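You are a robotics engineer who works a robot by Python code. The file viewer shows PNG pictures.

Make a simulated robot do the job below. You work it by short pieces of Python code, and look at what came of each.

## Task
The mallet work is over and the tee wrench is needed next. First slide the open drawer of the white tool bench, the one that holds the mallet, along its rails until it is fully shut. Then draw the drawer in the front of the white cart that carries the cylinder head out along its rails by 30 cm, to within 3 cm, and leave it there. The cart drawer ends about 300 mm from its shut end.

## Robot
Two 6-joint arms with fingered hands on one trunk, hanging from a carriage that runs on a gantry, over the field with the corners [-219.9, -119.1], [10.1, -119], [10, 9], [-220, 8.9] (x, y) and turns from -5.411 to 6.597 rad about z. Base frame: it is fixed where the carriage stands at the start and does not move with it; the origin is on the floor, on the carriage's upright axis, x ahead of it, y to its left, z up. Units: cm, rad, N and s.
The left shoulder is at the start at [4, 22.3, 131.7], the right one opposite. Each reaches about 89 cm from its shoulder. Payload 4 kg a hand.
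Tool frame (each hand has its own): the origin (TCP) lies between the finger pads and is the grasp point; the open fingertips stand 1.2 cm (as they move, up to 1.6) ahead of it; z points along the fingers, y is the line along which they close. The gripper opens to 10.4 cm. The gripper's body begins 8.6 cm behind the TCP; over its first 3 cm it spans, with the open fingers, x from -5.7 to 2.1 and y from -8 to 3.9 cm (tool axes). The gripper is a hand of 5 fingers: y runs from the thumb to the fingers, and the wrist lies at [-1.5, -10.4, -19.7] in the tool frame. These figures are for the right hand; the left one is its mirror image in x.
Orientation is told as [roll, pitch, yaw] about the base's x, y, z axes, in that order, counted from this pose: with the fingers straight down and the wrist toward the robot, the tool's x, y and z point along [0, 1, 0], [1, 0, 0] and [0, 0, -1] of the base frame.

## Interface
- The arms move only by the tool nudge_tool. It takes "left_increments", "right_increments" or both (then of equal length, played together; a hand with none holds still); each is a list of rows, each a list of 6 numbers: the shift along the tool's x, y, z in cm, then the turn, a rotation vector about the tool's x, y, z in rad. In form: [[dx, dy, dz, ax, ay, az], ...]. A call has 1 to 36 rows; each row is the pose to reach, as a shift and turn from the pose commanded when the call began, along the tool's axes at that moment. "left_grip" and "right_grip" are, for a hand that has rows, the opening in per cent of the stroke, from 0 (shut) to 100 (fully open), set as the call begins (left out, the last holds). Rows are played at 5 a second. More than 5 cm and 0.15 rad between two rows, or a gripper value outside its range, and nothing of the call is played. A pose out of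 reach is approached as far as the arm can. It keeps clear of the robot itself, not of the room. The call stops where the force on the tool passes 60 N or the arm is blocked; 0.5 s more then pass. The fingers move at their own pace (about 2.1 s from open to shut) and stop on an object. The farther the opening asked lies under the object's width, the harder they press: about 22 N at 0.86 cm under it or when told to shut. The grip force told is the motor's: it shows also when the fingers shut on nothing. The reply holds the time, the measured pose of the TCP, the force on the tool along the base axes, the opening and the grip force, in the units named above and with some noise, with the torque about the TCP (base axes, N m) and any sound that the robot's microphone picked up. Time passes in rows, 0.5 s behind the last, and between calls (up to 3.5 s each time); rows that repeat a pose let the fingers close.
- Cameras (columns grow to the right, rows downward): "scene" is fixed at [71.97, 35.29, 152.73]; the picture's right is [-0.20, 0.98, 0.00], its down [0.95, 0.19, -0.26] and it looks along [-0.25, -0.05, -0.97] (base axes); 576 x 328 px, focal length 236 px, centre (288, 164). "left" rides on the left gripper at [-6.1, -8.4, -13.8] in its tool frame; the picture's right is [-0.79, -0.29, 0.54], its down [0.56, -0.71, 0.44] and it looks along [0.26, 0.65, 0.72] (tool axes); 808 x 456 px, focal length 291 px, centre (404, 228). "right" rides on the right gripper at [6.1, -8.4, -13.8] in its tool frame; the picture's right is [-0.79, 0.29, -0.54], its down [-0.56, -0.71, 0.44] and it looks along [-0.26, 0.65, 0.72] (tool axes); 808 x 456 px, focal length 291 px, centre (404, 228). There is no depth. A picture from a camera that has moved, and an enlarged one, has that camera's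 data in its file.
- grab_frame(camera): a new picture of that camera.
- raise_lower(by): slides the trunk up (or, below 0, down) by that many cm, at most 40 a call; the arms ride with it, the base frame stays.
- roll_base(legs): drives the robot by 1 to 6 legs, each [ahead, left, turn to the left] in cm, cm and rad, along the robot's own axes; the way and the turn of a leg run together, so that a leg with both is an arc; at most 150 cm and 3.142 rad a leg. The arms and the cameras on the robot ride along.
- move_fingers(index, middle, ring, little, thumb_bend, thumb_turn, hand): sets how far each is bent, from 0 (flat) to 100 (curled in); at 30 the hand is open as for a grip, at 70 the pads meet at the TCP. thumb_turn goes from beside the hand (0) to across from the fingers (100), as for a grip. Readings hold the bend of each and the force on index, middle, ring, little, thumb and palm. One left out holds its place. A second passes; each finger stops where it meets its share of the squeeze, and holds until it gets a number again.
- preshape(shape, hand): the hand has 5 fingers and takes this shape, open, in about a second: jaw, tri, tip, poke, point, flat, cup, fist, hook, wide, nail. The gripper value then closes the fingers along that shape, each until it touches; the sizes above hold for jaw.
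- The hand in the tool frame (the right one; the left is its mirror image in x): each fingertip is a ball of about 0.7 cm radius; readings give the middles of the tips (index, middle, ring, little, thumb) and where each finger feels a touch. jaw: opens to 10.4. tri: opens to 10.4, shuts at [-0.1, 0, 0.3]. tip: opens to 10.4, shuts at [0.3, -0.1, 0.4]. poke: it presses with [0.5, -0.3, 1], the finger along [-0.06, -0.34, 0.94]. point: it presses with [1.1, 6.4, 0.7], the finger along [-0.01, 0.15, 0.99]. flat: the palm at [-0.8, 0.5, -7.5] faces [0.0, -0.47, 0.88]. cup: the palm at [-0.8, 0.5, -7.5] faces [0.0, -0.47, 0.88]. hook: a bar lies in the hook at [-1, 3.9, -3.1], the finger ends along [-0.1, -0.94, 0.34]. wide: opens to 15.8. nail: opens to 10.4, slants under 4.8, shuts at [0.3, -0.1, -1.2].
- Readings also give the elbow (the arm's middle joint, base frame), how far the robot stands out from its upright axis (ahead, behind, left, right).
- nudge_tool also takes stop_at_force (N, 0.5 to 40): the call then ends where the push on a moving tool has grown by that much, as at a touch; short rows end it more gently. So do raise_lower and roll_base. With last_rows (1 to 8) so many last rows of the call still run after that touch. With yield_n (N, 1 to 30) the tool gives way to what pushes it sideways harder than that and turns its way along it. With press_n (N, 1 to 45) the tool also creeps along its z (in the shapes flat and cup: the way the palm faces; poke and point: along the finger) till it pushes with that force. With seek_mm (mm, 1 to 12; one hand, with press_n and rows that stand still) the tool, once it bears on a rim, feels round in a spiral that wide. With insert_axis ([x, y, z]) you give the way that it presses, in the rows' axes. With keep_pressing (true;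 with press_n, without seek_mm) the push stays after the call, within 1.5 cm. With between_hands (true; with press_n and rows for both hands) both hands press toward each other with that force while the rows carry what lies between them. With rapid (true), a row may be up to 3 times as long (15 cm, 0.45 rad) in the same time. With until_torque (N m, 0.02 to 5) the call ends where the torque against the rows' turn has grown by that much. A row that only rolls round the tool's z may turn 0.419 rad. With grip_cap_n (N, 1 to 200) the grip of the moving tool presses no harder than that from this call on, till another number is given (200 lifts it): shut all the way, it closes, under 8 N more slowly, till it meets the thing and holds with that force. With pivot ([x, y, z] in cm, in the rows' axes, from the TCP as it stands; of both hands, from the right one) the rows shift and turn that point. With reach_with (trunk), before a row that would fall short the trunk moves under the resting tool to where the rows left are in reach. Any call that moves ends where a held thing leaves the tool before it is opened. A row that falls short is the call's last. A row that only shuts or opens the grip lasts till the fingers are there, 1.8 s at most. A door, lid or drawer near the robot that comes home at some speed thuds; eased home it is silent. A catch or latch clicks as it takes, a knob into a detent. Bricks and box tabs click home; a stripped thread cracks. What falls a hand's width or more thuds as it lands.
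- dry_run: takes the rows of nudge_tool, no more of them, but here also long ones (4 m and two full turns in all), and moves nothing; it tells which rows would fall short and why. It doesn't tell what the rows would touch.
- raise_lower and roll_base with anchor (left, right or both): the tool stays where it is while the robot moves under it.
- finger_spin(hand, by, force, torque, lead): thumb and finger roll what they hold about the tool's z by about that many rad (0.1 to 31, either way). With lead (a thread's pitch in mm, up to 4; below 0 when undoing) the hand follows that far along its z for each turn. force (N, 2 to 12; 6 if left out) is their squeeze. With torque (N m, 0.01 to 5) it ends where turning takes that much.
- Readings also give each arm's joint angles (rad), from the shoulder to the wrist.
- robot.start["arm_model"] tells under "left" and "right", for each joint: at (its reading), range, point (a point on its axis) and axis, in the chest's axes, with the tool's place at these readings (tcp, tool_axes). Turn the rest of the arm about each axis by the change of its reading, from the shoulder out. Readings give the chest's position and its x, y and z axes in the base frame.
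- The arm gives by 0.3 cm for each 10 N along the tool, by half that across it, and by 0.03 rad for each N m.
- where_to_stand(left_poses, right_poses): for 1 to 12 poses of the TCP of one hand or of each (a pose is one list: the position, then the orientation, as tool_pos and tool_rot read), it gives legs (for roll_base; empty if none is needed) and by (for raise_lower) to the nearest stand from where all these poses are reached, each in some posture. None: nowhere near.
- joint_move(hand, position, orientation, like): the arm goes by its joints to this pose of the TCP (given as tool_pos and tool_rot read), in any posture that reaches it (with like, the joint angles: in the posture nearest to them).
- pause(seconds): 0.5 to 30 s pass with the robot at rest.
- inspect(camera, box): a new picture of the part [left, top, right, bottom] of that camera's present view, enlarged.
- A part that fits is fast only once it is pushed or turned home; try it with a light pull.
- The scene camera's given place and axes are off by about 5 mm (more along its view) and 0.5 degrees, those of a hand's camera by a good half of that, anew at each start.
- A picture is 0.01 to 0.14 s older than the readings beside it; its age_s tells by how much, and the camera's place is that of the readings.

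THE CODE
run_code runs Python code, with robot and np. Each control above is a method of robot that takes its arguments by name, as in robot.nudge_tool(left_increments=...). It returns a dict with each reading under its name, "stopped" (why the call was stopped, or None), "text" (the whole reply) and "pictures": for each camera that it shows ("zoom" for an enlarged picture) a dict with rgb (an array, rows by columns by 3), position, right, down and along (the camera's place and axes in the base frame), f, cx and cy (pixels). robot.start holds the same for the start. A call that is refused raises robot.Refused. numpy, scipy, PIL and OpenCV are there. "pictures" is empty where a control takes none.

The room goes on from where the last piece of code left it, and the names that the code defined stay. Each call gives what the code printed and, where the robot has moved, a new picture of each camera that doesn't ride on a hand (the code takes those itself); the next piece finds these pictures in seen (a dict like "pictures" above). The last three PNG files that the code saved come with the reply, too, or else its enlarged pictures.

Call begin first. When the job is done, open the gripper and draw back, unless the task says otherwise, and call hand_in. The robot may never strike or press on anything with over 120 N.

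Request:
begin()

```text
The code runs in /workdir/runs/start0.
time: 0.0
left_tool_pos: [32.01, 35.44, 73.63]
left_tool_rot: [-0.002, -0.001, 0.0]
left_contact_force: [-0.1, 0.0, -0.4]
left_wrist_torque: [-0.01, 0.02, -0.03]
left_width: 10.38
left_grasp_force: 0.1
left_shape: jaw
left_bend: [30.0, 30.0, 30.0, 30.0, 30.0, 98.0]
left_finger forces: [0.1, 0.0, 0.1, 0.0, 0.0, 0.0]
left_fingertips: [[-1.11, 5.81, 0.33], [0.95, 5.89, 0.39], [3.09, 5.9, -0.03], [5.52, 5.52, -1.74], [-0.05, -5.88, 0.22]]
left_joint angles: [-0.496, 0.311, 0.0, 1.888, 0.19, -0.738, 0.143]
left_elbow: [-8.95, 32.53, 101.88]
right_tool_pos: [61.7, 9.15, 76.68]
right_tool_rot: [0.001, 0.0, 0.001]
right_contact_force: [-0.3, 0.0, 0.5]
right_wrist_torque: [0.0, 0.0, -0.01]
right_width: 10.33
right_grasp_force: 0.1
right_shape: jaw
right_bend: [30.0, 30.0, 30.0, 30.0, 30.0, 98.0]
right_finger forces: [0.0, 0.0, 0.0, 0.0, 0.0, 0.1]
right_fingertips: [[1.08, 5.79, 0.29], [-1.0, 5.95, 0.41], [-3.11, 5.91, 0.0], [-5.52, 5.43, -1.74], [0.04, -5.87, 0.19]]
right_joint angles: [0.951, -0.403, 0.0, 0.099, 2.372, 0.565, -2.328]
right_elbow: [31.62, -8.75, 115.58]
trunk travel left (down, up): [-49.0, 31.0]
robot x, y, heading: [0.06, 0.18, -0.004]
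stands out: [69.2, 15.3, 41.7, 29.6]
chest position: [0.04, 0.04, 131.69]
chest axes: [[1.0, 0.0, 0.0], [0.0, 1.0, 0.0], [0.0, 0.0, 1.0]]
at 0 s; pictures: scene
```

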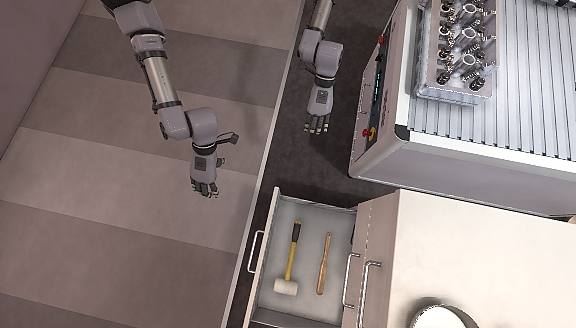

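```python
from PIL import Image
import json
print(robot.start.keys())
print(robot.start["arm_model"])
def save(p,name,scale=1):
    im=Image.fromarray(np.asarray(p['rgb']).astype(np.uint8))
    if scale!=1: im=im.resize((int(im.width*scale),int(im.height*scale)),Image.LANCZOS)
    im.save(name)
def camp(p): 
    return {k:(np.round(v,3).tolist() if k!='rgb' else np.asarray(v).shape) for k,v in p.items() if k in('position','right','down','along','f','cx','cy','rgb')}
S0=robot.start['pictures']['scene']
print(camp(S0))
save(S0,'scene0.png',2.5)
L0=robot.grab_frame(camera='left')['pictures']['left']; R0=robot.grab_frame(camera='right')['pictures']['right']
print(camp(L0),camp(R0))
save(L0,'L0.png',1.5);save(R0,'R0.png',1.5)
```

```text
dict_keys(['stopped', 'text', 'time', 'left_tool_pos', 'left_tool_rot', 'left_contact_force', 'left_wrist_torque', 'left_width', 'left_grasp_force', 'left_shape', 'left_bend', 'left_finger forces', 'left_fingertips', 'left_joint angles', 'left_elbow', 'right_tool_pos', 'right_tool_rot', 'right_contact_force', 'right_wrist_torque', 'right_width', 'right_grasp_force', 'right_shape', 'right_bend', 'right_finger forces', 'right_fingertips', 'right_joint angles', 'right_elbow', 'trunk travel left (down, up)', 'robot x, y, heading', 'stands out', 'chest position', 'chest axes', 'pictures', 'arm_model'])
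{'left': {'at': [-0.49585, 0.31102, 0.0, 1.88932, 0.19024, -0.73827, 0.14294], 'range': [[-1.15192, 2.96706], [-0.40143, 2.56563], [0.0, 0.0], [0.03491, 2.51327], [-2.86234, 2.86234], [-2.00713, 2.00713], [-3.00197, 3.00197]], 'point': [[4.0, 15.23, 0.0], [4.0, 22.3, 0.0], [-0.68, 25.46, -8.64], [-8.93, 32.83, -30.25], [0.26, 32.77, -34.99], [21.5, 36.95, -38.43], [24.81, 36.95, -42.82]], 'axis': [[0.0, -1.0, 0.0], [0.8796, 0.0, -0.4758], [0.0, 0.0, 0.0], [-0.1456, -0.952, -0.2692], [-0.9772, 0.0959, 0.1897], [-0.1137, -0.9898, -0.0858], [-0.602, 0.0, 0.7985]], 'slides': [False, False, False, False, False, False, False], 'tcp': [31.95, 35.45, -58.16], 'tool_axes': [[0.0, 1.0, 0.0001], [1.0, 0.0, 0.0002], [0.0002, 0.0001, -1.0]]}, 'right': {'at': [0.95068, -0.4023, 0.0, 0.09879, 2.37173, 0.56636, -2.32897], 'range': [[-1.15192, 2.96706], [-0.40143, 2.56563], [0.0, 0.0], [0.03491, 2.51327], [-2.86234, 2.86234], [-2.00713, 2.00713], [-3.00197, 3.00197]], 'point': [[4.0, -15.24, 0.0], [4.0, -22.3, 0.0], [11.73, -18.26, -5.52], [31.53, -8.83, -15.94], [37.93, -4.86, -23.01], [51.16, 7.63, -35.24], [54.47, 7.63, -39.63]], 'axis': [[0.0, -1.0, 0.0], [-0.5811, 0.0, -0.8138], [0.0, 0.0, 0.0], [0.3186, -0.9202, -0.2275], [0.8025, 0.3896, -0.4519], [-0.5799, 0.6876, -0.437], [0.6018, 0.0001, -0.7986]], 'slides': [False, False, False, False, False, False, False], 'tcp': [61.6, 9.13, -54.96], 'tool_axes': [[0.0, 1.0, 0.0], [1.0, 0.0, 0.0], [0.0, 0.0, -1.0]]}}
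{'position': [71.97, 35.29, 152.73], 'right': [-0.201, 0.98, 0.0], 'down': [0.947, 0.194, -0.256], 'along': [-0.251, -0.052, -0.967], 'f': 236.3, 'cx': 288.0, 'cy': 164.0, 'rgb': (328, 576, 3)}
{'position': [23.38, 29.23, 87.36], 'right': [-0.289, -0.788, -0.544], 'down': [-0.704, 0.56, -0.436], 'along': [0.648, 0.257, -0.717], 'f': 291.0, 'cx': 404.0, 'cy': 228.0, 'rgb': (456, 808, 3)} {'position': [53.15, 15.1, 90.43], 'right': [0.288, -0.789, 0.542], 'down': [-0.706, -0.558, -0.436], 'along': [0.647, -0.258, -0.718], 'f': 291.0, 'cx': 404.0, 'cy': 228.0, 'rgb': (456, 808, 3)}
at 0 s; pictures: scene0.png, L0.png, R0.png
```

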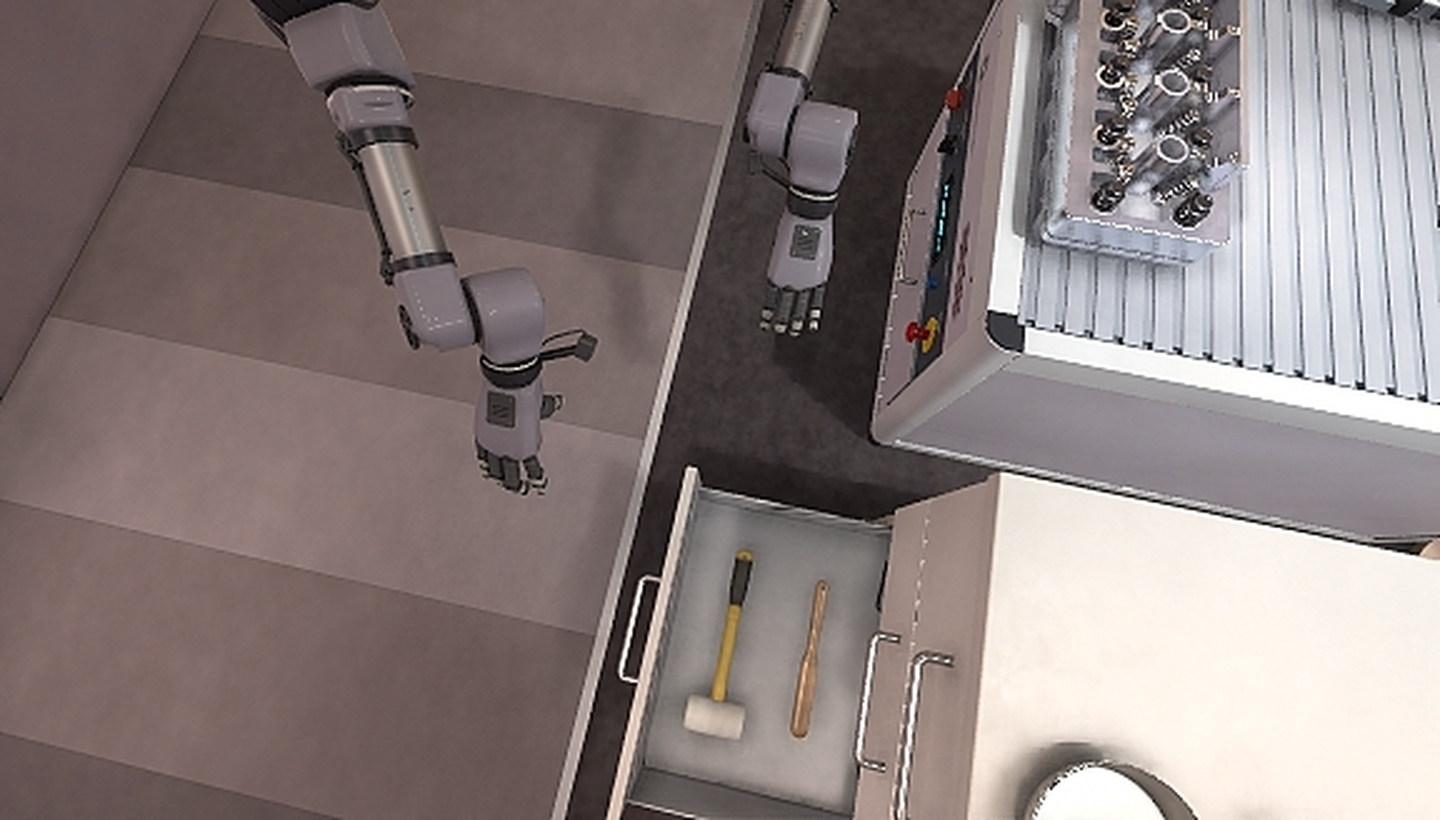

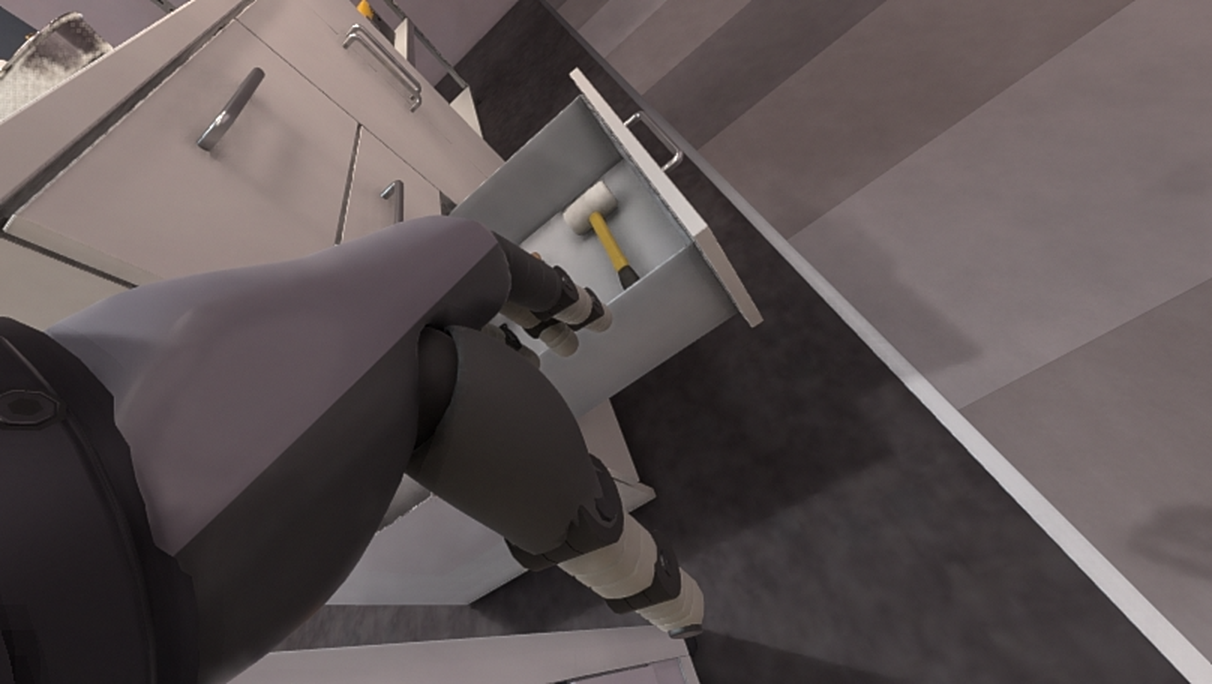

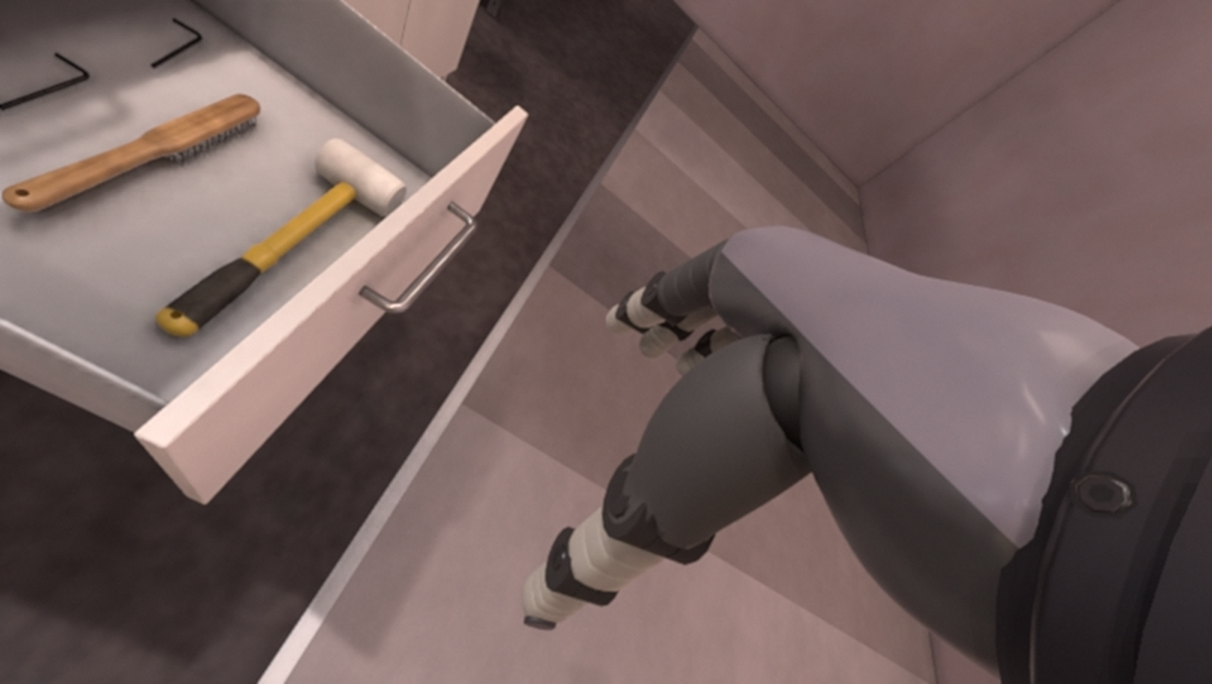

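```python
def ray(p,u,v):
    d=np.array(p['along'])+np.array(p['right'])*(u-p['cx'])/p['f']+np.array(p['down'])*(v-p['cy'])/p['f']
    return np.array(p['position'],float),d/np.linalg.norm(d)
def tri(*obs):
    A=np.zeros((3,3));b=np.zeros(3);rs=[]
    for p,u,v in obs:
        o,d=ray(p,u,v);M=np.eye(3)-np.outer(d,d);A+=M;b+=M@o;rs.append((o,M))
    x=np.linalg.solve(A,b)
    return np.round(x,2),[round(float(np.linalg.norm(M@(x-o))),2) for o,M in rs]
def proj(p,X):
    d=np.array(X,float)-np.array(p['position']);z=d@np.array(p['along'])
    return np.array([p['cx']+p['f']*(d@np.array(p['right']))/z,p['cy']+p['f']*(d@np.array(p['down']))/z])
def hit(p,u,v,ax,val):
    o,d=ray(p,u,v);t=(val-o[ax])/d[ax];return np.round(o+t*d,2)
s=lambda u,v:(S0,u/2.5,v/2.5); l=lambda u,v:(L0,u/1.5,v/1.5); r=lambda u,v:(R0,u/1.5,v/1.5)
print('near top',tri(s(693,467),r(148,440),l(701,230)))
print('near bot',tri(r(203,502),l(757,325)))
print('far top',tri(r(522,110),l(574,72)))
print('handle near',tri(s(644,578),r(392,308),l(680,157)))
print('handle far',tri(s(622,677),r(472,224),l(637,115)))
print('top handle near',tri(s(922,657),l(203,143)))
print('bench corner',hit(*s(1000,473),2,90))
for z in (80,85,90,95): print(z,hit(*s(1000,473),2,z),hit(*s(990,345),2,z))
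print('floor line',hit(*s(755,0),2,0),hit(*s(560,815),2,0))
print('cart foot',hit(*s(875,440),2,10))
Z1=robot.inspect(camera='scene',box=[335,0,435,190])['pictures']['zoom'];save(Z1,'z1.png');print(camp(Z1))
Z2=robot.inspect(camera='scene',box=[230,170,430,328])['pictures']['zoom'];save(Z2,'z2.png');print(camp(Z2))
```

```text
near top (array([57.56, 26.94, 54.96]), [0.82, 0.55, 0.32])
near bot (array([58.38, 26.58, 33.03]), [0.4, 0.4])
far top (array([111.57,  26.66,  54.81]), [0.08, 0.08])
handle near (array([76.53, 22.7 , 50.4 ]), [0.58, 0.4, 0.21])
handle far (array([92.01, 22.84, 50.66]), [0.58, 0.71, 0.25])
top handle near (array([76.11, 58.96, 86.38]), [1.23, 1.23])
bench corner [56.5  62.65 90.  ]
80 [54.03 67.01 80.  ] [37.34 64.34 80.  ]
85 [55.27 64.83 85.  ] [39.72 62.34 85.  ]
90 [56.5  62.65 90.  ] [42.1  60.34 90.  ]
95 [57.73 60.47 95.  ] [44.48 58.35 95.  ]
floor line [-106.09   10.44    0.  ] [132.52  10.75   0.  ]
cart foot [34.75 66.67 10.  ]
{'position': [71.97, 35.29, 152.73], 'right': [-0.201, 0.98, 0.0], 'down': [0.947, 0.194, -0.256], 'along': [-0.251, -0.052, -0.967], 'f': 407.9, 'cx': 120.5, 'cy': 283.1, 'rgb': (328, 576, 3)}
{'position': [71.97, 35.29, 152.73], 'right': [-0.201, 0.98, 0.0], 'down': [0.947, 0.194, -0.256], 'along': [-0.251, -0.052, -0.967], 'f': 490.5, 'cx': 200.8, 'cy': -12.5, 'rgb': (328, 576, 3)}
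at 0 s; pictures: z1.png, z2.png
```

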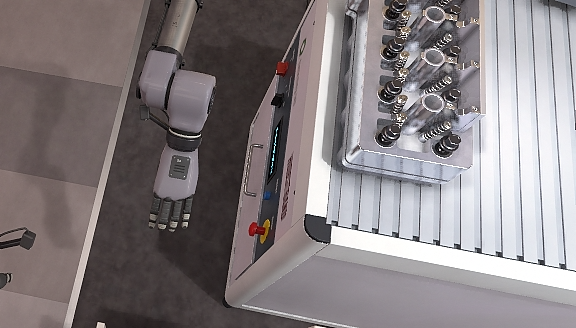

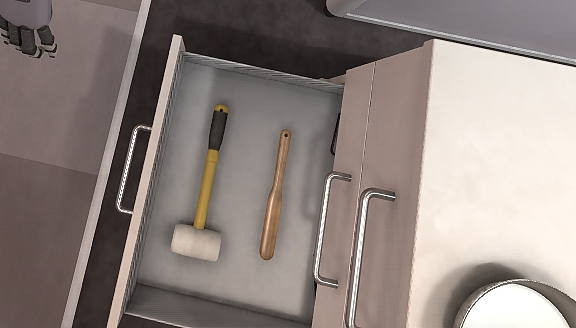

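```python
Z1=robot.inspect(camera='scene',box=[330,60,426,115])['pictures']['zoom'];save(Z1,'z1.png',2);print(camp(Z1))
Z2=robot.inspect(camera='scene',box=[320,110,426,190])['pictures']['zoom'];save(Z2,'z2.png',2);print(camp(Z2))
Z3=robot.inspect(camera='left',box=[200,330,520,456])['pictures']['zoom'];save(Z3,'z3.png',1.5);print(camp(Z3))
print(robot.start['text'])
```

```text
{'position': [71.97, 35.29, 152.73], 'right': [-0.201, 0.98, 0.0], 'down': [0.947, 0.194, -0.256], 'along': [-0.251, -0.052, -0.967], 'f': 1409.2, 'cx': -248.7, 'cy': 620.2, 'rgb': (328, 576, 3)}
{'position': [71.97, 35.29, 152.73], 'right': [-0.201, 0.98, 0.0], 'down': [0.947, 0.194, -0.256], 'along': [-0.251, -0.052, -0.967], 'f': 968.8, 'cx': -60.5, 'cy': 221.4, 'rgb': (328, 576, 3)}
{'position': [23.38, 29.23, 87.36], 'right': [-0.289, -0.788, -0.544], 'down': [-0.704, 0.56, -0.436], 'along': [0.648, 0.257, -0.717], 'f': 734.7, 'cx': 515.1, 'cy': -119.7, 'rgb': (456, 808, 3)}
time: 0.0
left_tool_pos: [32.01, 35.44, 73.63]
left_tool_rot: [-0.002, -0.001, 0.0]
left_contact_force: [-0.1, 0.0, -0.4]
left_wrist_torque: [-0.01, 0.02, -0.03]
left_width: 10.38
left_grasp_force: 0.1
left_shape: jaw
left_bend: [30.0, 30.0, 30.0, 30.0, 30.0, 98.0]
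left_finger forces: [0.1, 0.0, 0.1, 0.0, 0.0, 0.0]
left_fingertips: [[-1.11, 5.81, 0.33], [0.95, 5.89, 0.39], [3.09, 5.9, -0.03], [5.52, 5.52, -1.74], [-0.05, -5.88, 0.22]]
left_joint angles: [-0.496, 0.311, 0.0, 1.888, 0.19, -0.738, 0.143]
left_elbow: [-8.95, 32.53, 101.88]
right_tool_pos: [61.7, 9.15, 76.68]
right_tool_rot: [0.001, 0.0, 0.001]
right_contact_force: [-0.3, 0.0, 0.5]
right_wrist_torque: [0.0, 0.0, -0.01]
right_width: 10.33
right_grasp_force: 0.1
right_shape: jaw
right_bend: [30.0, 30.0, 30.0, 30.0, 30.0, 98.0]
right_finger forces: [0.0, 0.0, 0.0, 0.0, 0.0, 0.1]
right_fingertips: [[1.08, 5.79, 0.29], [-1.0, 5.95, 0.41], [-3.11, 5.91, 0.0], [-5.52, 5.43, -1.74], [0.04, -5.87, 0.19]]
right_joint angles: [0.951, -0.403, 0.0, 0.099, 2.372, 0.565, -2.328]
right_elbow: [31.62, -8.75, 115.58]
trunk travel left (down, up): [-49.0, 31.0]
robot x, y, heading: [0.06, 0.18, -0.004]
stands out: [69.2, 15.3, 41.7, 29.6]
chest position: [0.04, 0.04, 131.69]
chest axes: [[1.0, 0.0, 0.0], [0.0, 1.0, 0.0], [0.0, 0.0, 1.0]]
at 0 s; pictures: z1.png, z2.png, z3.png
```

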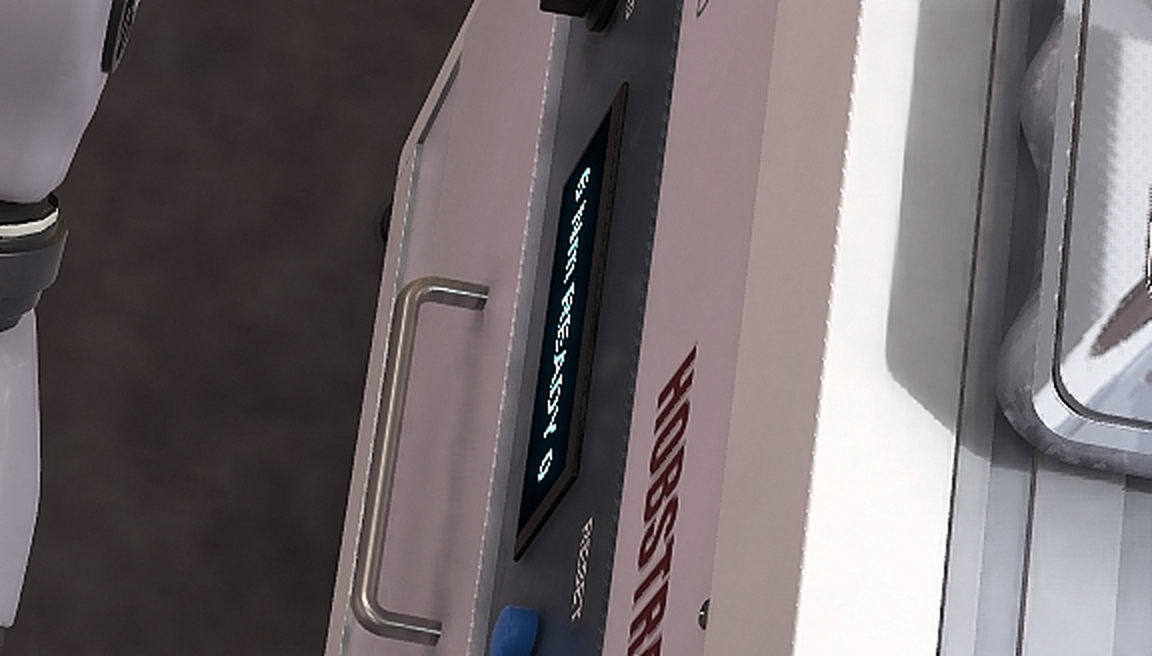

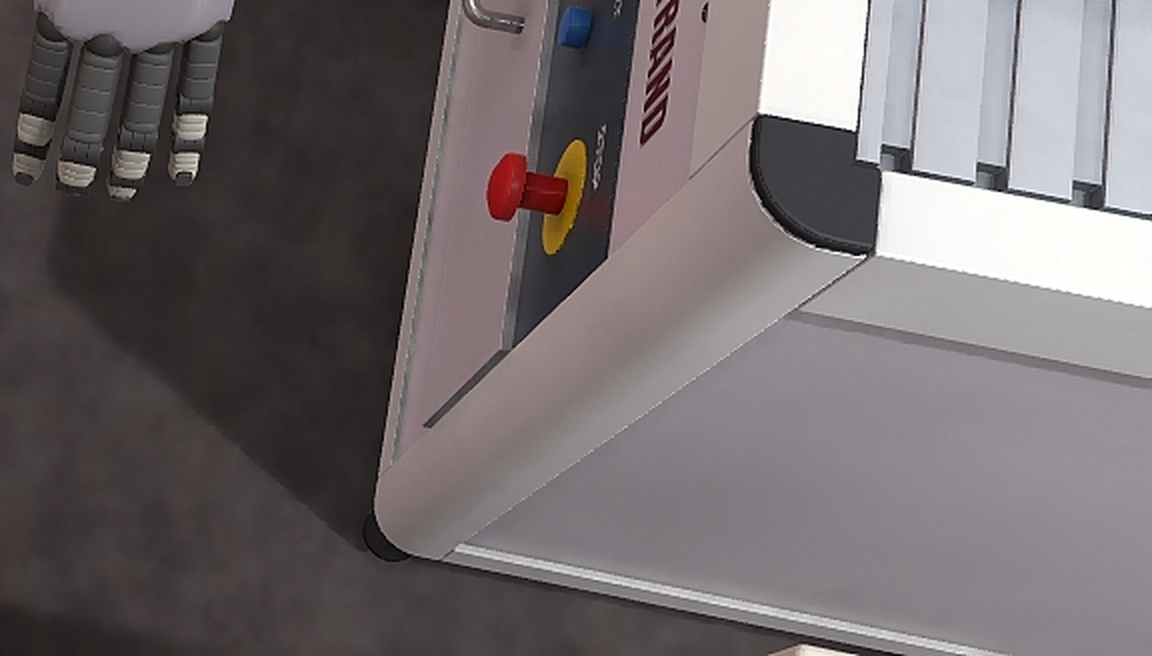

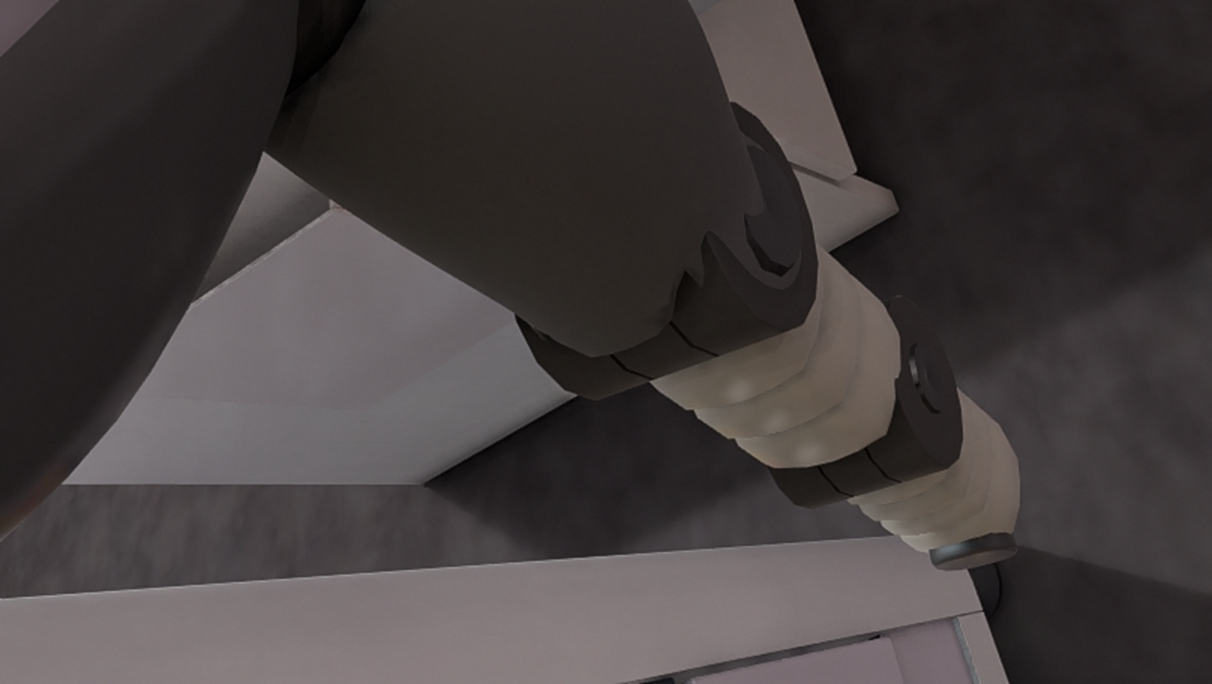

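```python
from scipy.spatial.transform import Rotation as Rot
from scipy.optimize import least_squares
AM=robot.start['arm_model']
R0m=np.array([[0,1,0],[1,0,0],[0,0,-1]],float).T
def rpy2R(r): return Rot.from_euler('xyz',r).as_matrix()@R0m
def R2rpy(R): return Rot.from_matrix(R@R0m.T).as_euler('xyz')
def fk(hand,q):
    m=AM[hand];R=np.eye(3);t=np.zeros(3);pts=[]
    for i in range(7):
        p=np.array(m['point'][i]);a=np.array(m['axis'][i])
        pts.append(R@p+t)
        if np.linalg.norm(a)>0:
            Ri=Rot.from_rotvec(a/np.linalg.norm(a)*(q[i]-m['at'][i])).as_matrix()
            t=R@(p-Ri@p)+t;R=R@Ri
    return R@np.array(m['tcp'])+t,R@np.array(m['tool_axes']).T,np.array(pts)
idx=[0,1,3,4,5,6]
def Rz(a): return Rot.from_euler('z',a).as_matrix()
def ik(hand,P,R,st,q0=None,n=12):
    # st=(x,y,heading,chest z)
    Rc=Rz(st[2]);c=np.array([st[0],st[1],st[3]])
    Pl=Rc.T@(np.array(P)-c);Rl=Rc.T@R
    rg=np.array(AM[hand]['range'])[idx]
    def f(x):
        q=np.zeros(7);q[idx]=x;p,Rr,_=fk(hand,q)
        return np.r_[p-Pl,30*Rot.from_matrix(Rr@Rl.T).as_rotvec()]
    out=[];rng=np.random.default_rng(0)
    starts=[np.clip(np.array(q0)[idx],rg[:,0]+1e-3,rg[:,1]-1e-3)] if q0 is not None else [rng.uniform(rg[:,0],rg[:,1]) for _ in range(n)]
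    for x0 in starts:
        s_=least_squares(f,x0,bounds=(rg[:,0],rg[:,1]),max_nfev=60)
        e=np.linalg.norm(s_.fun)
        if e<0.2 or q0 is not None:
            q=np.zeros(7);q[idx]=s_.x
            if not any(np.abs(q-o[0]).max()<0.05 for o in out):
                pts=(Rc@fk(hand,q)[2].T).T+c
                out.append((q,e,min((s_.x-rg[:,0]).min(),(rg[:,1]-s_.x).min()),pts))
    return out
for h in('left','right'):
    print(h,np.round(fk(h,np.zeros(7))[2],1),np.round(fk(h,np.zeros(7))[0],1),np.round(fk(h,np.zeros(7))[1],2))
print('wall',hit(S0,215/2.5,10/2.5,2,0),hit(S0,0,400/2.5,2,0))
print('wall corner R',hit(R0,860/1.5,185/1.5,2,0),hit(R0,695/1.5,28/1.5,2,0),hit(R0,935/1.5,680/1.5,2,0))
# cart
for y in (58,60,62,64):
    print(y,'handle feet',hit(Z1,487/2,297/2,1,y),hit(Z1,440/2,632/2,1,y),'drawer low',hit(Z2,427/2,427/2,1,y),'drawer top',hit(Z2,505/2,350/2,1,y),'top',hit(Z2,760/2,117/2,1,y))
print(tri((Z2,427/2,427/2),(Z3,880/1.5,636/1.5)))
print(tri((Z2,505/2,350/2),(Z3,690/1.5,680/1.5)))
```

```text
left [[  4.   15.2   0. ]
 [  4.   22.3   0. ]
 [  4.   22.3 -10.3]
 [  7.   22.3 -34.4]
 [  4.   22.3 -44.3]
 [  4.   28.6 -65.3]
 [  4.   28.6 -70.8]] [  0.5  27.1 -87.3] [[ 0.   0.8 -0.6]
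 [ 1.  -0.   0. ]
 [ 0.  -0.6 -0.8]]
right [[  4.  -15.2   0. ]
 [  4.  -22.3   0. ]
 [  4.  -22.3 -10.3]
 [  7.  -22.3 -34.4]
 [  4.  -22.3 -44.3]
 [  4.  -28.6 -65.3]
 [  4.  -28.6 -70.8]] [  0.5 -27.1 -87.3] [[ 0.   0.8 -0.6]
 [ 1.  -0.  -0. ]
 [-0.  -0.6 -0.8]]
wall [ -66.65 -161.17    0.  ] [  68.52 -162.88    0.  ]
wall corner R [ 446.76 -175.2     0.  ] [426.92   9.68   0.  ] [  97.4  -164.44    0.  ]
58 handle feet [ 7.74 58.   64.04] [20.94 58.   63.65] drawer low [39.99 58.   54.92] drawer top [39.89 58.   67.95] top [40.44 58.   94.66]
60 handle feet [ 2.08 60.   56.22] [16.45 60.   55.8 ] drawer low [37.17 60.   46.31] drawer top [37.07 60.   60.49] top [37.67 60.   89.55]
62 handle feet [-3.57 62.   48.41] [11.95 62.   47.96] drawer low [34.36 62.   37.69] drawer top [34.24 62.   53.02] top [34.89 62.   84.43]
64 handle feet [-9.23 64.   40.6 ] [ 7.46 64.   40.11] drawer low [31.54 64.   29.08] drawer top [31.42 64.   45.56] top [32.11 64.   79.32]
(array([29.18, 65.56, 21.16]), [0.34, 0.34])
(array([28.99, 65.66, 38.54]), [0.29, 0.29])
at 0 s; pictures: none, as the robot has not moved
```

```python
def show(r,keys=None):
    keys=keys or ['time','stopped','robot x, y, heading','chest position','left_tool_pos','left_tool_rot','left_contact_force','right_tool_pos','right_tool_rot','right_contact_force','right_width','right_joint angles','right_elbow']
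    for k in keys:
        if k in r: print(' ',k,r[k])
    extra=[ln for ln in r['text'].split('\n') if not any(ln.startswith(k+':') for k in r.keys())]
    print('  >>',extra)
r=robot.roll_base(legs=[[0,-25,0],[0,0,1.571]]);show(r)
L1=robot.grab_frame(camera='left')['pictures']['left']; R1=robot.grab_frame(camera='right')['pictures']['right']
save(L1,'L1.png',1.5);save(R1,'R1.png',1.5)
```

```text
time 5.7
  stopped None
  robot x, y, heading [0.02, -24.92, 1.571]
  chest position [0.01, -25.0, 131.75]
  left_tool_pos [-35.31, 6.91, 73.52]
  left_tool_rot [0.0, -0.001, 1.573]
  left_contact_force [-0.6, 0.1, 0.1]
  right_tool_pos [-9.22, 36.57, 76.77]
  right_tool_rot [0.0, 0.0, 1.572]
  right_contact_force [-0.4, 0.8, 0.3]
  right_width 10.39
  right_joint angles [0.951, -0.403, 0.0, 0.099, 2.372, 0.567, -2.328]
  right_elbow [9.12, 6.55, 115.67]
  >> []
at 6 s; pictures: scene, L1.png, R1.png
```

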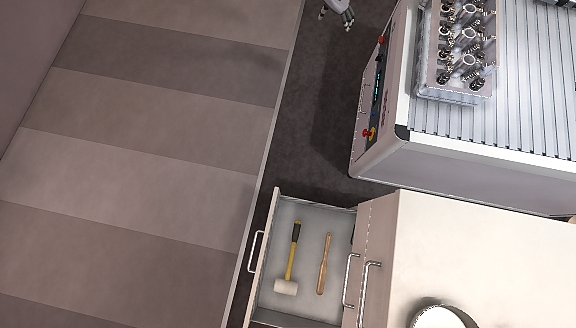

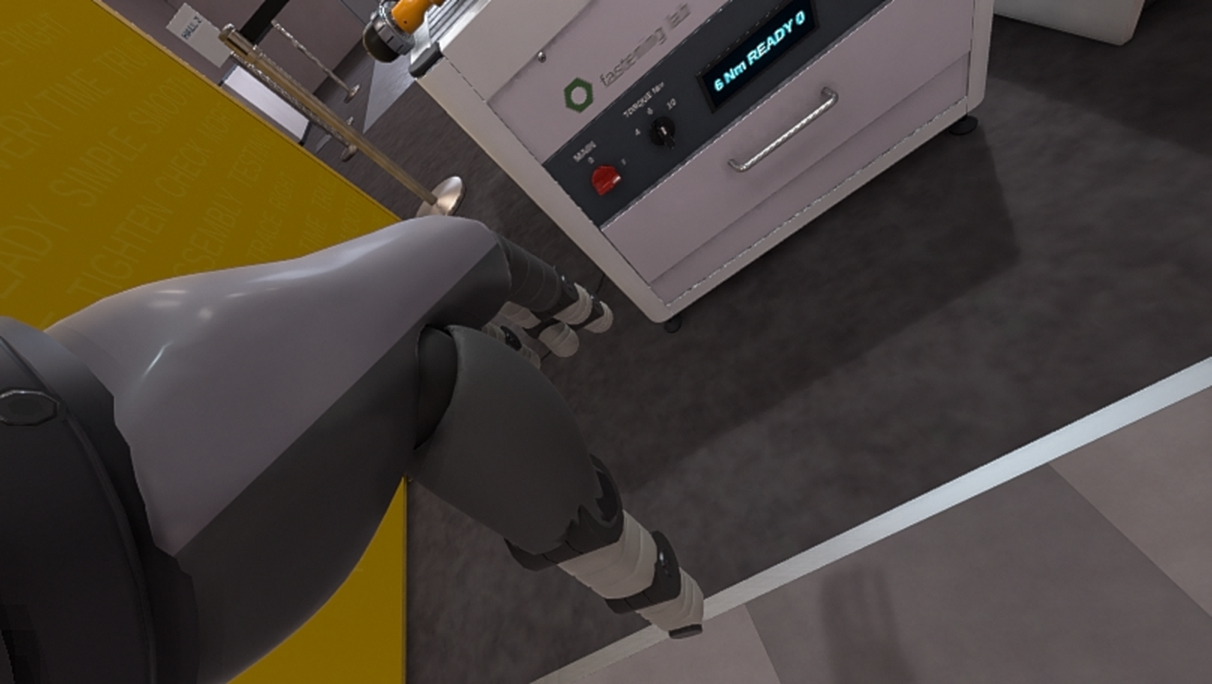

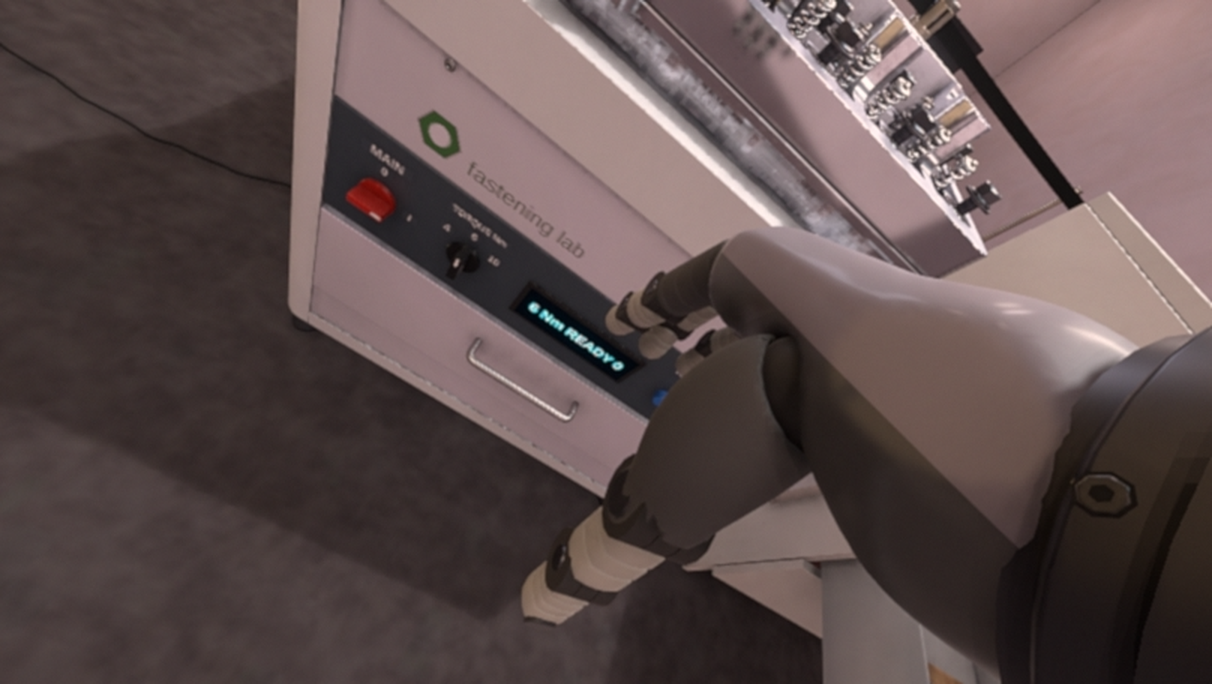

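```python
ZL=robot.inspect(camera='left',box=[450,35,610,125])['pictures']['zoom'];save(ZL,'zl.png',1.5)
ZR=robot.inspect(camera='right',box=[280,205,420,290])['pictures']['zoom'];save(ZR,'zr.png',1.5)
ZL2=robot.inspect(camera='left',box=[360,0,700,230])['pictures']['zoom'];save(ZL2,'zl2.png',1.5)
```

```text
at 6 s; pictures: zl.png, zr.png, zl2.png
```

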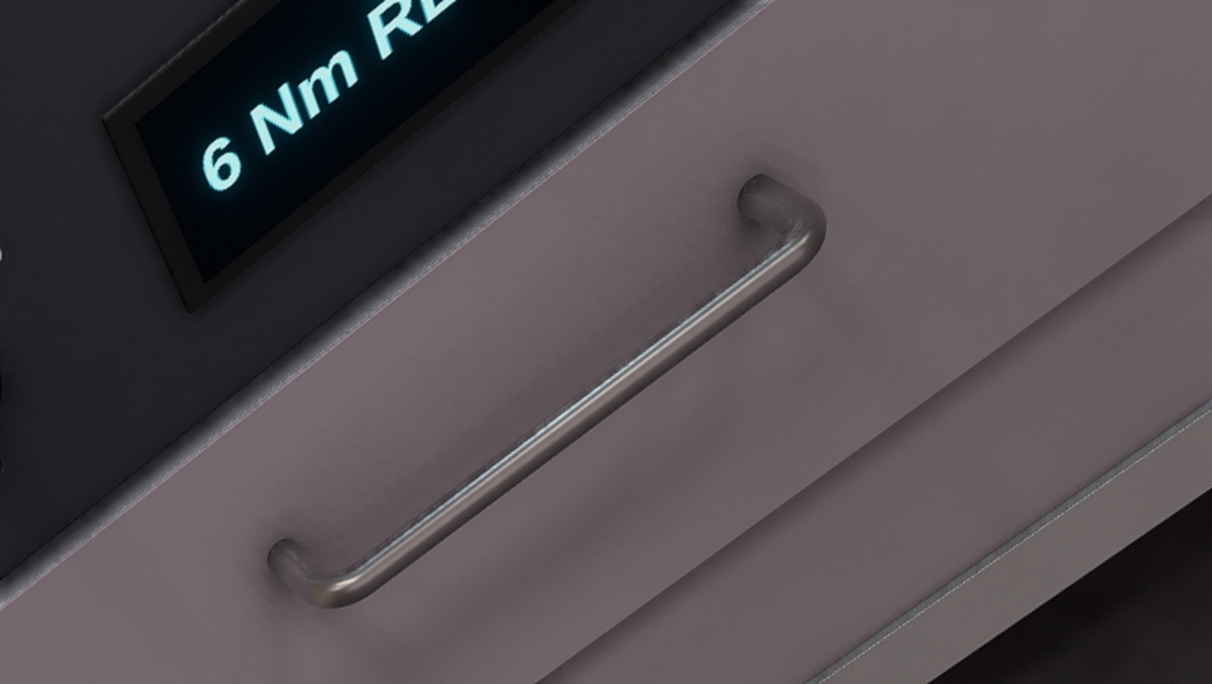

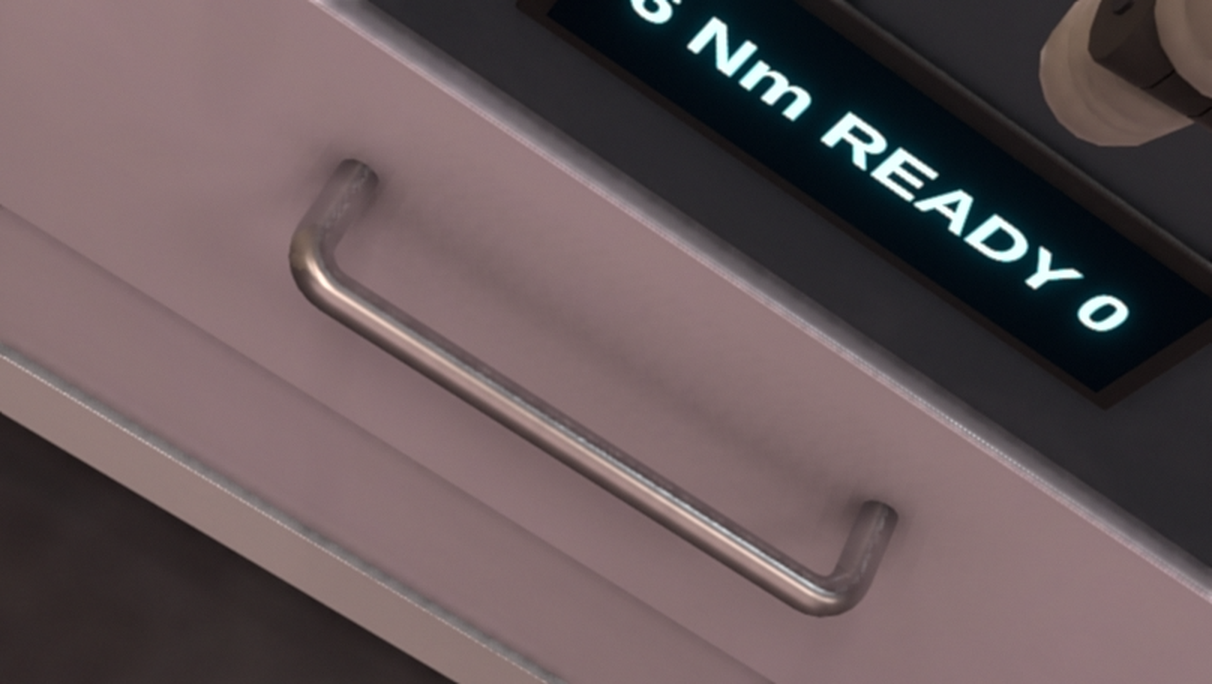

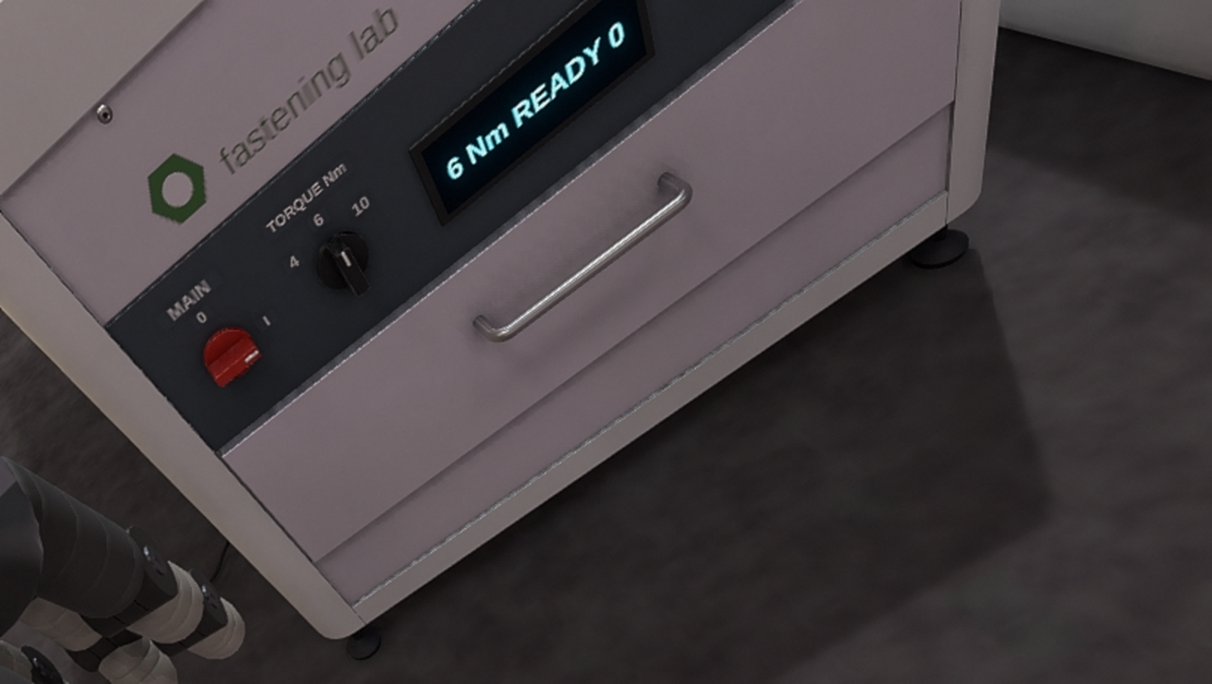

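```python
zl=lambda u,v:(ZL,u/1.5,v/1.5); zr=lambda u,v:(ZR,u/1.5,v/1.5); zl2=lambda u,v:(ZL2,u/1.5,v/1.5); z1=lambda u,v:(Z1,u/2,v/2); z2=lambda u,v:(Z2,u/2,v/2)
print('foot L',tri(zl(283,555),zr(357,175),z1(487,297)),tri(zl(283,555),zr(357,175)))
print('foot R',tri(zl(757,197),zr(880,513),z1(440,632)),tri(zl(757,197),zr(880,513)))
print('corner L',tri(zl(325,592),zr(310,270),z1(412,292)),tri(zl(325,592),zr(310,270)))
print('corner R',tri(zl(810,228),zr(828,597),z1(367,608)),tri(zl(810,228),zr(828,597)))
print('disp LL',tri(zl(190,313),zr(517,8)),'disp LR',tri(zl2(656,54),zr(1105,408),z1(516,560)))
print('drawer corners',hit(*zl2(222,458),1,65.5),hit(*zl2(316,562),1,65.5),hit(*zl2(953,101),1,65.5))
print('main',tri(zl2(232,357),(R1,371/1.5,199/1.5)),'torque',tri(zl2(345,265),(R1,459/1.5,262/1.5)))
# search push postures
def Rpush(yaw,pitch,roll):
    # tool z along +y, tool y up; then roll about z, pitch down, yaw
    B=np.array([[-1,0,0],[0,0,1],[0,1,0]],float).T
    return Rz(yaw)@Rot.from_euler('x',-pitch).as_matrix()@B@Rz(roll)
print(np.linalg.det(Rpush(0,0,0)))
for st in [(9,5,1.571,95),(9,5,1.3,95)]:
  for yaw in (0,-0.4):
    for pitch in (0.5,0.8):
      for roll in (0,0.8,-0.8):
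        R=Rpush(yaw,pitch,roll)
        a=ik('right',(69,63,47),R,st,n=5)
        for q,e,m,pts in a:
            ok=True;mm=m;qq=q
            for y in (55,45,35,25,17):
                o=ik('right',(69,y,47),R,st,q0=qq)[0];qq=o[0];mm=min(mm,o[2]);ok&=o[1]<0.2
            if ok: print(st,yaw,pitch,roll,np.round(q,2),np.round(qq,2),round(mm,2),np.round(pts[3]),np.round(pts[5]))
```

```text
foot L (array([-13.89,  65.38,  33.34]), [0.28, 0.45, 0.63]) (array([-13.66,  65.59,  32.71]), [0.18, 0.18])
foot R (array([ 4.18, 65.19, 33.46]), [0.43, 0.4, 0.64]) (array([ 4.8 , 65.83, 32.34]), [0.15, 0.15])
corner L (array([-13.64,  62.  ,  33.4 ]), [0.31, 0.57, 0.37]) (array([-13.49,  62.16,  32.97]), [0.41, 0.41])
corner R (array([ 3.75, 61.68, 33.83]), [0.31, 0.29, 0.55]) (array([ 4.06, 61.8 , 33.3 ]), [0.07, 0.07])
disp LL (array([-13.03,  65.96,  42.66]), [0.21, 0.21]) disp LR (array([ 5.68, 65.57, 43.3 ]), [0.29, 0.31, 0.5])
drawer corners [-39.44  65.5   38.67] [-39.32  65.5   20.29] [29.62 65.5  20.05]
main (array([-32.98,  64.79,  46.55]), [0.1, 0.1]) torque (array([-21.31,  64.76,  46.39]), [0.24, 0.24])
1.0
(9, 5, 1.571, 95) 0 0.5 0.8 [0.25 0.46 0.   0.82 0.75 0.43 0.45] [-1.04  0.67  0.    1.45  1.13  1.13  0.55] 0.12 [47. 19. 66.] [63. 42. 49.]
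(9, 5, 1.571, 95) 0 0.8 0 [ 0.5   0.56  0.    0.2  -0.45  0.84  0.77] [-1.12  0.82  0.    1.32  0.72  1.14  0.2 ] 0.04 [50. 26. 71.] [71. 42. 54.]
(9, 5, 1.571, 95) -0.4 0.5 0 [0.34 0.41 0.   0.58 0.45 0.72 0.01] [-0.96  0.6   0.    1.37  0.97  1.27 -0.07] 0.19 [45. 22. 66.] [62. 42. 47.]
(9, 5, 1.571, 95) -0.4 0.5 0.8 [ 0.25  0.43  0.    1.02  1.68  0.66 -0.49] [-1.04  0.66  0.    1.72  1.64  1.22  0.1 ] 0.11 [46. 20. 65.] [55. 46. 49.]
(9, 5, 1.3, 95) -0.4 0.8 0.8 [ 0.54  0.24  0.    0.89  2.17  0.46 -1.32] [-0.93  0.98  0.    1.96  2.13  0.96 -0.4 ] 0.22 [45. 20. 68.] [55. 47. 55.]
at 6 s; pictures: none, as the robot has not moved
```

```python
r=robot.roll_base(legs=[[-15,0,0]]);
r=robot.preshape(shape='fist',hand='right');show(r)
bx,by,bh=r['robot x, y, heading'];cz=r['chest position'][2]
RP=Rpush(-0.4,0.5,0)
P=np.array([69-9+bx,15-3+by,47-95+cz])
o=ik('right',P,RP,(bx,by,bh,cz),q0=[-0.96,0.6,0,1.37,0.97,1.27,-0.07])[0];print(P,o[:3])
r=robot.joint_move(hand='right',position=P.tolist(),orientation=R2rpy(RP).tolist(),like=o[0].tolist());show(r)
print(r['right_fingertips'])
R2=robot.grab_frame(camera='right')['pictures']['right'];save(R2,'R2.png',1.5)
```

```text
time 9.0
  stopped None
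  robot x, y, heading [-0.04, -40.06, 1.57]
  chest position [0.0, -40.13, 131.69]
  left_tool_pos [-35.51, -8.28, 73.59]
  left_tool_rot [0.0, -0.001, 1.573]
  left_contact_force [-0.4, 0.1, -0.4]
  right_tool_pos [-9.12, 21.34, 76.86]
  right_tool_rot [0.0, 0.0, 1.57]
  right_contact_force [-0.7, 0.3, -0.4]
  right_width 0.02
  right_joint angles [0.951, -0.403, 0.0, 0.098, 2.37, 0.567, -2.328]
  right_elbow [8.72, -8.45, 115.61]
  >> []
[ 59.96 -28.06  83.69] (array([-0.96340396,  0.60254971,  0.        ,  1.37300944,  0.97266515,
        1.26473403, -0.06629377]), np.float64(7.738627643943745e-12), np.float64(0.18851603901838565))
  time 13.7
  stopped None
  robot x, y, heading [-0.05, -40.06, 1.57]
  chest position [-0.01, -40.13, 131.64]
  left_tool_pos [-35.52, -8.28, 73.59]
  left_tool_rot [0.0, -0.001, 1.573]
  left_contact_force [0.0, -0.4, 0.6]
  right_tool_pos [59.96, -28.16, 83.74]
  right_tool_rot [0.004, -1.072, 1.169]
  right_contact_force [-0.2, 1.0, -0.5]
  right_width 0.02
  right_joint angles [-0.965, 0.602, 0.0, 1.374, 0.97, 1.267, -0.063]
  right_elbow [41.9, -57.83, 113.08]
  >> []
[[0.74, -0.56, -5.68], [-0.98, -0.69, -5.8], [-2.57, -0.96, -6.28], [-4.27, -1.16, -6.65], [1.92, 1.85, -1.92]]
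at 14 s; pictures: scene, R2.png
```

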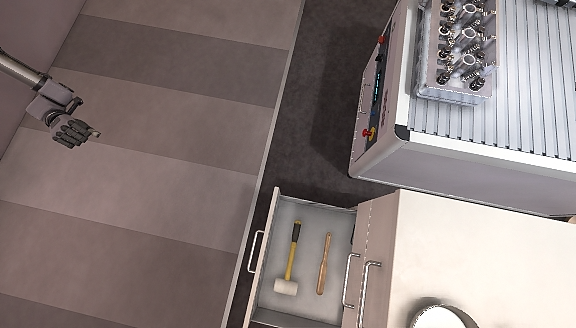

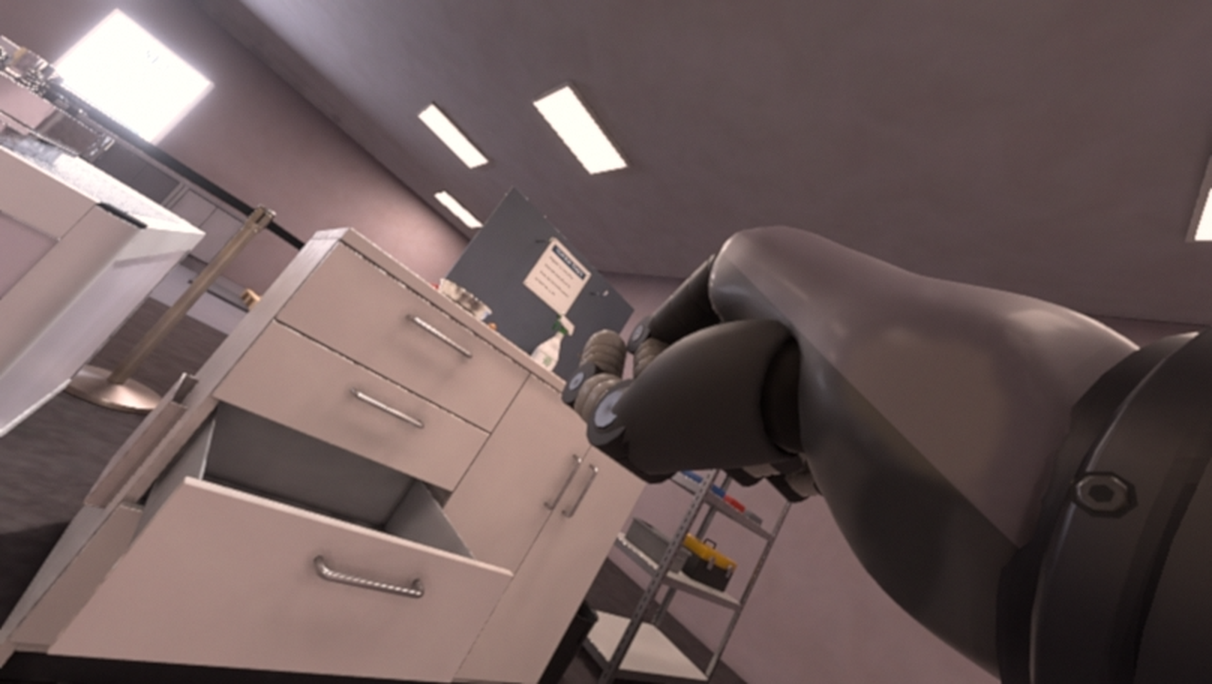

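```python
r2=lambda u,v:(R2,u/1.5,v/1.5)
print('near top',tri(s(693,467),r2(187,480),(R0,148/1.5,440/1.5)))
print('far top',tri(r2(513,574),(R0,524/1.5,110/1.5),l(574,72)))
print('top drawer LL',tri(r2(275,320),l(215,315)))
print('top drawer UL',tri(r2(338,243),l(3,230)))
print('top drawer LR',tri(r2(490,432),l(360,124)))
print('top drawer UR',tri(r2(531,374),l(233,19)))
print('2nd handle near',tri(r2(355,393),s(876,637)),'far',tri(r2(420,424),s(861,763)))
ZR2=robot.inspect(camera='right',box=[0,200,260,456])['pictures']['zoom'];save(ZR2,'zr2.png',1.5)
ZR3=robot.inspect(camera='right',box=[100,240,380,420])['pictures']['zoom'];save(ZR3,'zr3.png',1.5)
```

```text
near top (array([57.76, 27.07, 55.23]), [0.82, 0.44, 0.63])
far top (array([110.96,  26.53,  55.36]), [0.31, 0.27, 0.33])
top drawer LL (array([58.61, 63.77, 76.18]), [3.61, 3.61])
top drawer UL (array([57.96, 63.07, 91.45]), [0.03, 0.03])
top drawer LR (array([110.42,  60.76,  73.19]), [0.24, 0.24])
top drawer UR (array([111.71,  61.42,  91.75]), [0.01, 0.01])
2nd handle near (array([76.65, 57.77, 67.9 ]), [0.1, 0.1]) far (array([92.12, 57.89, 68.03]), [0.05, 0.05])
at 14 s; pictures: zr2.png, zr3.png
```

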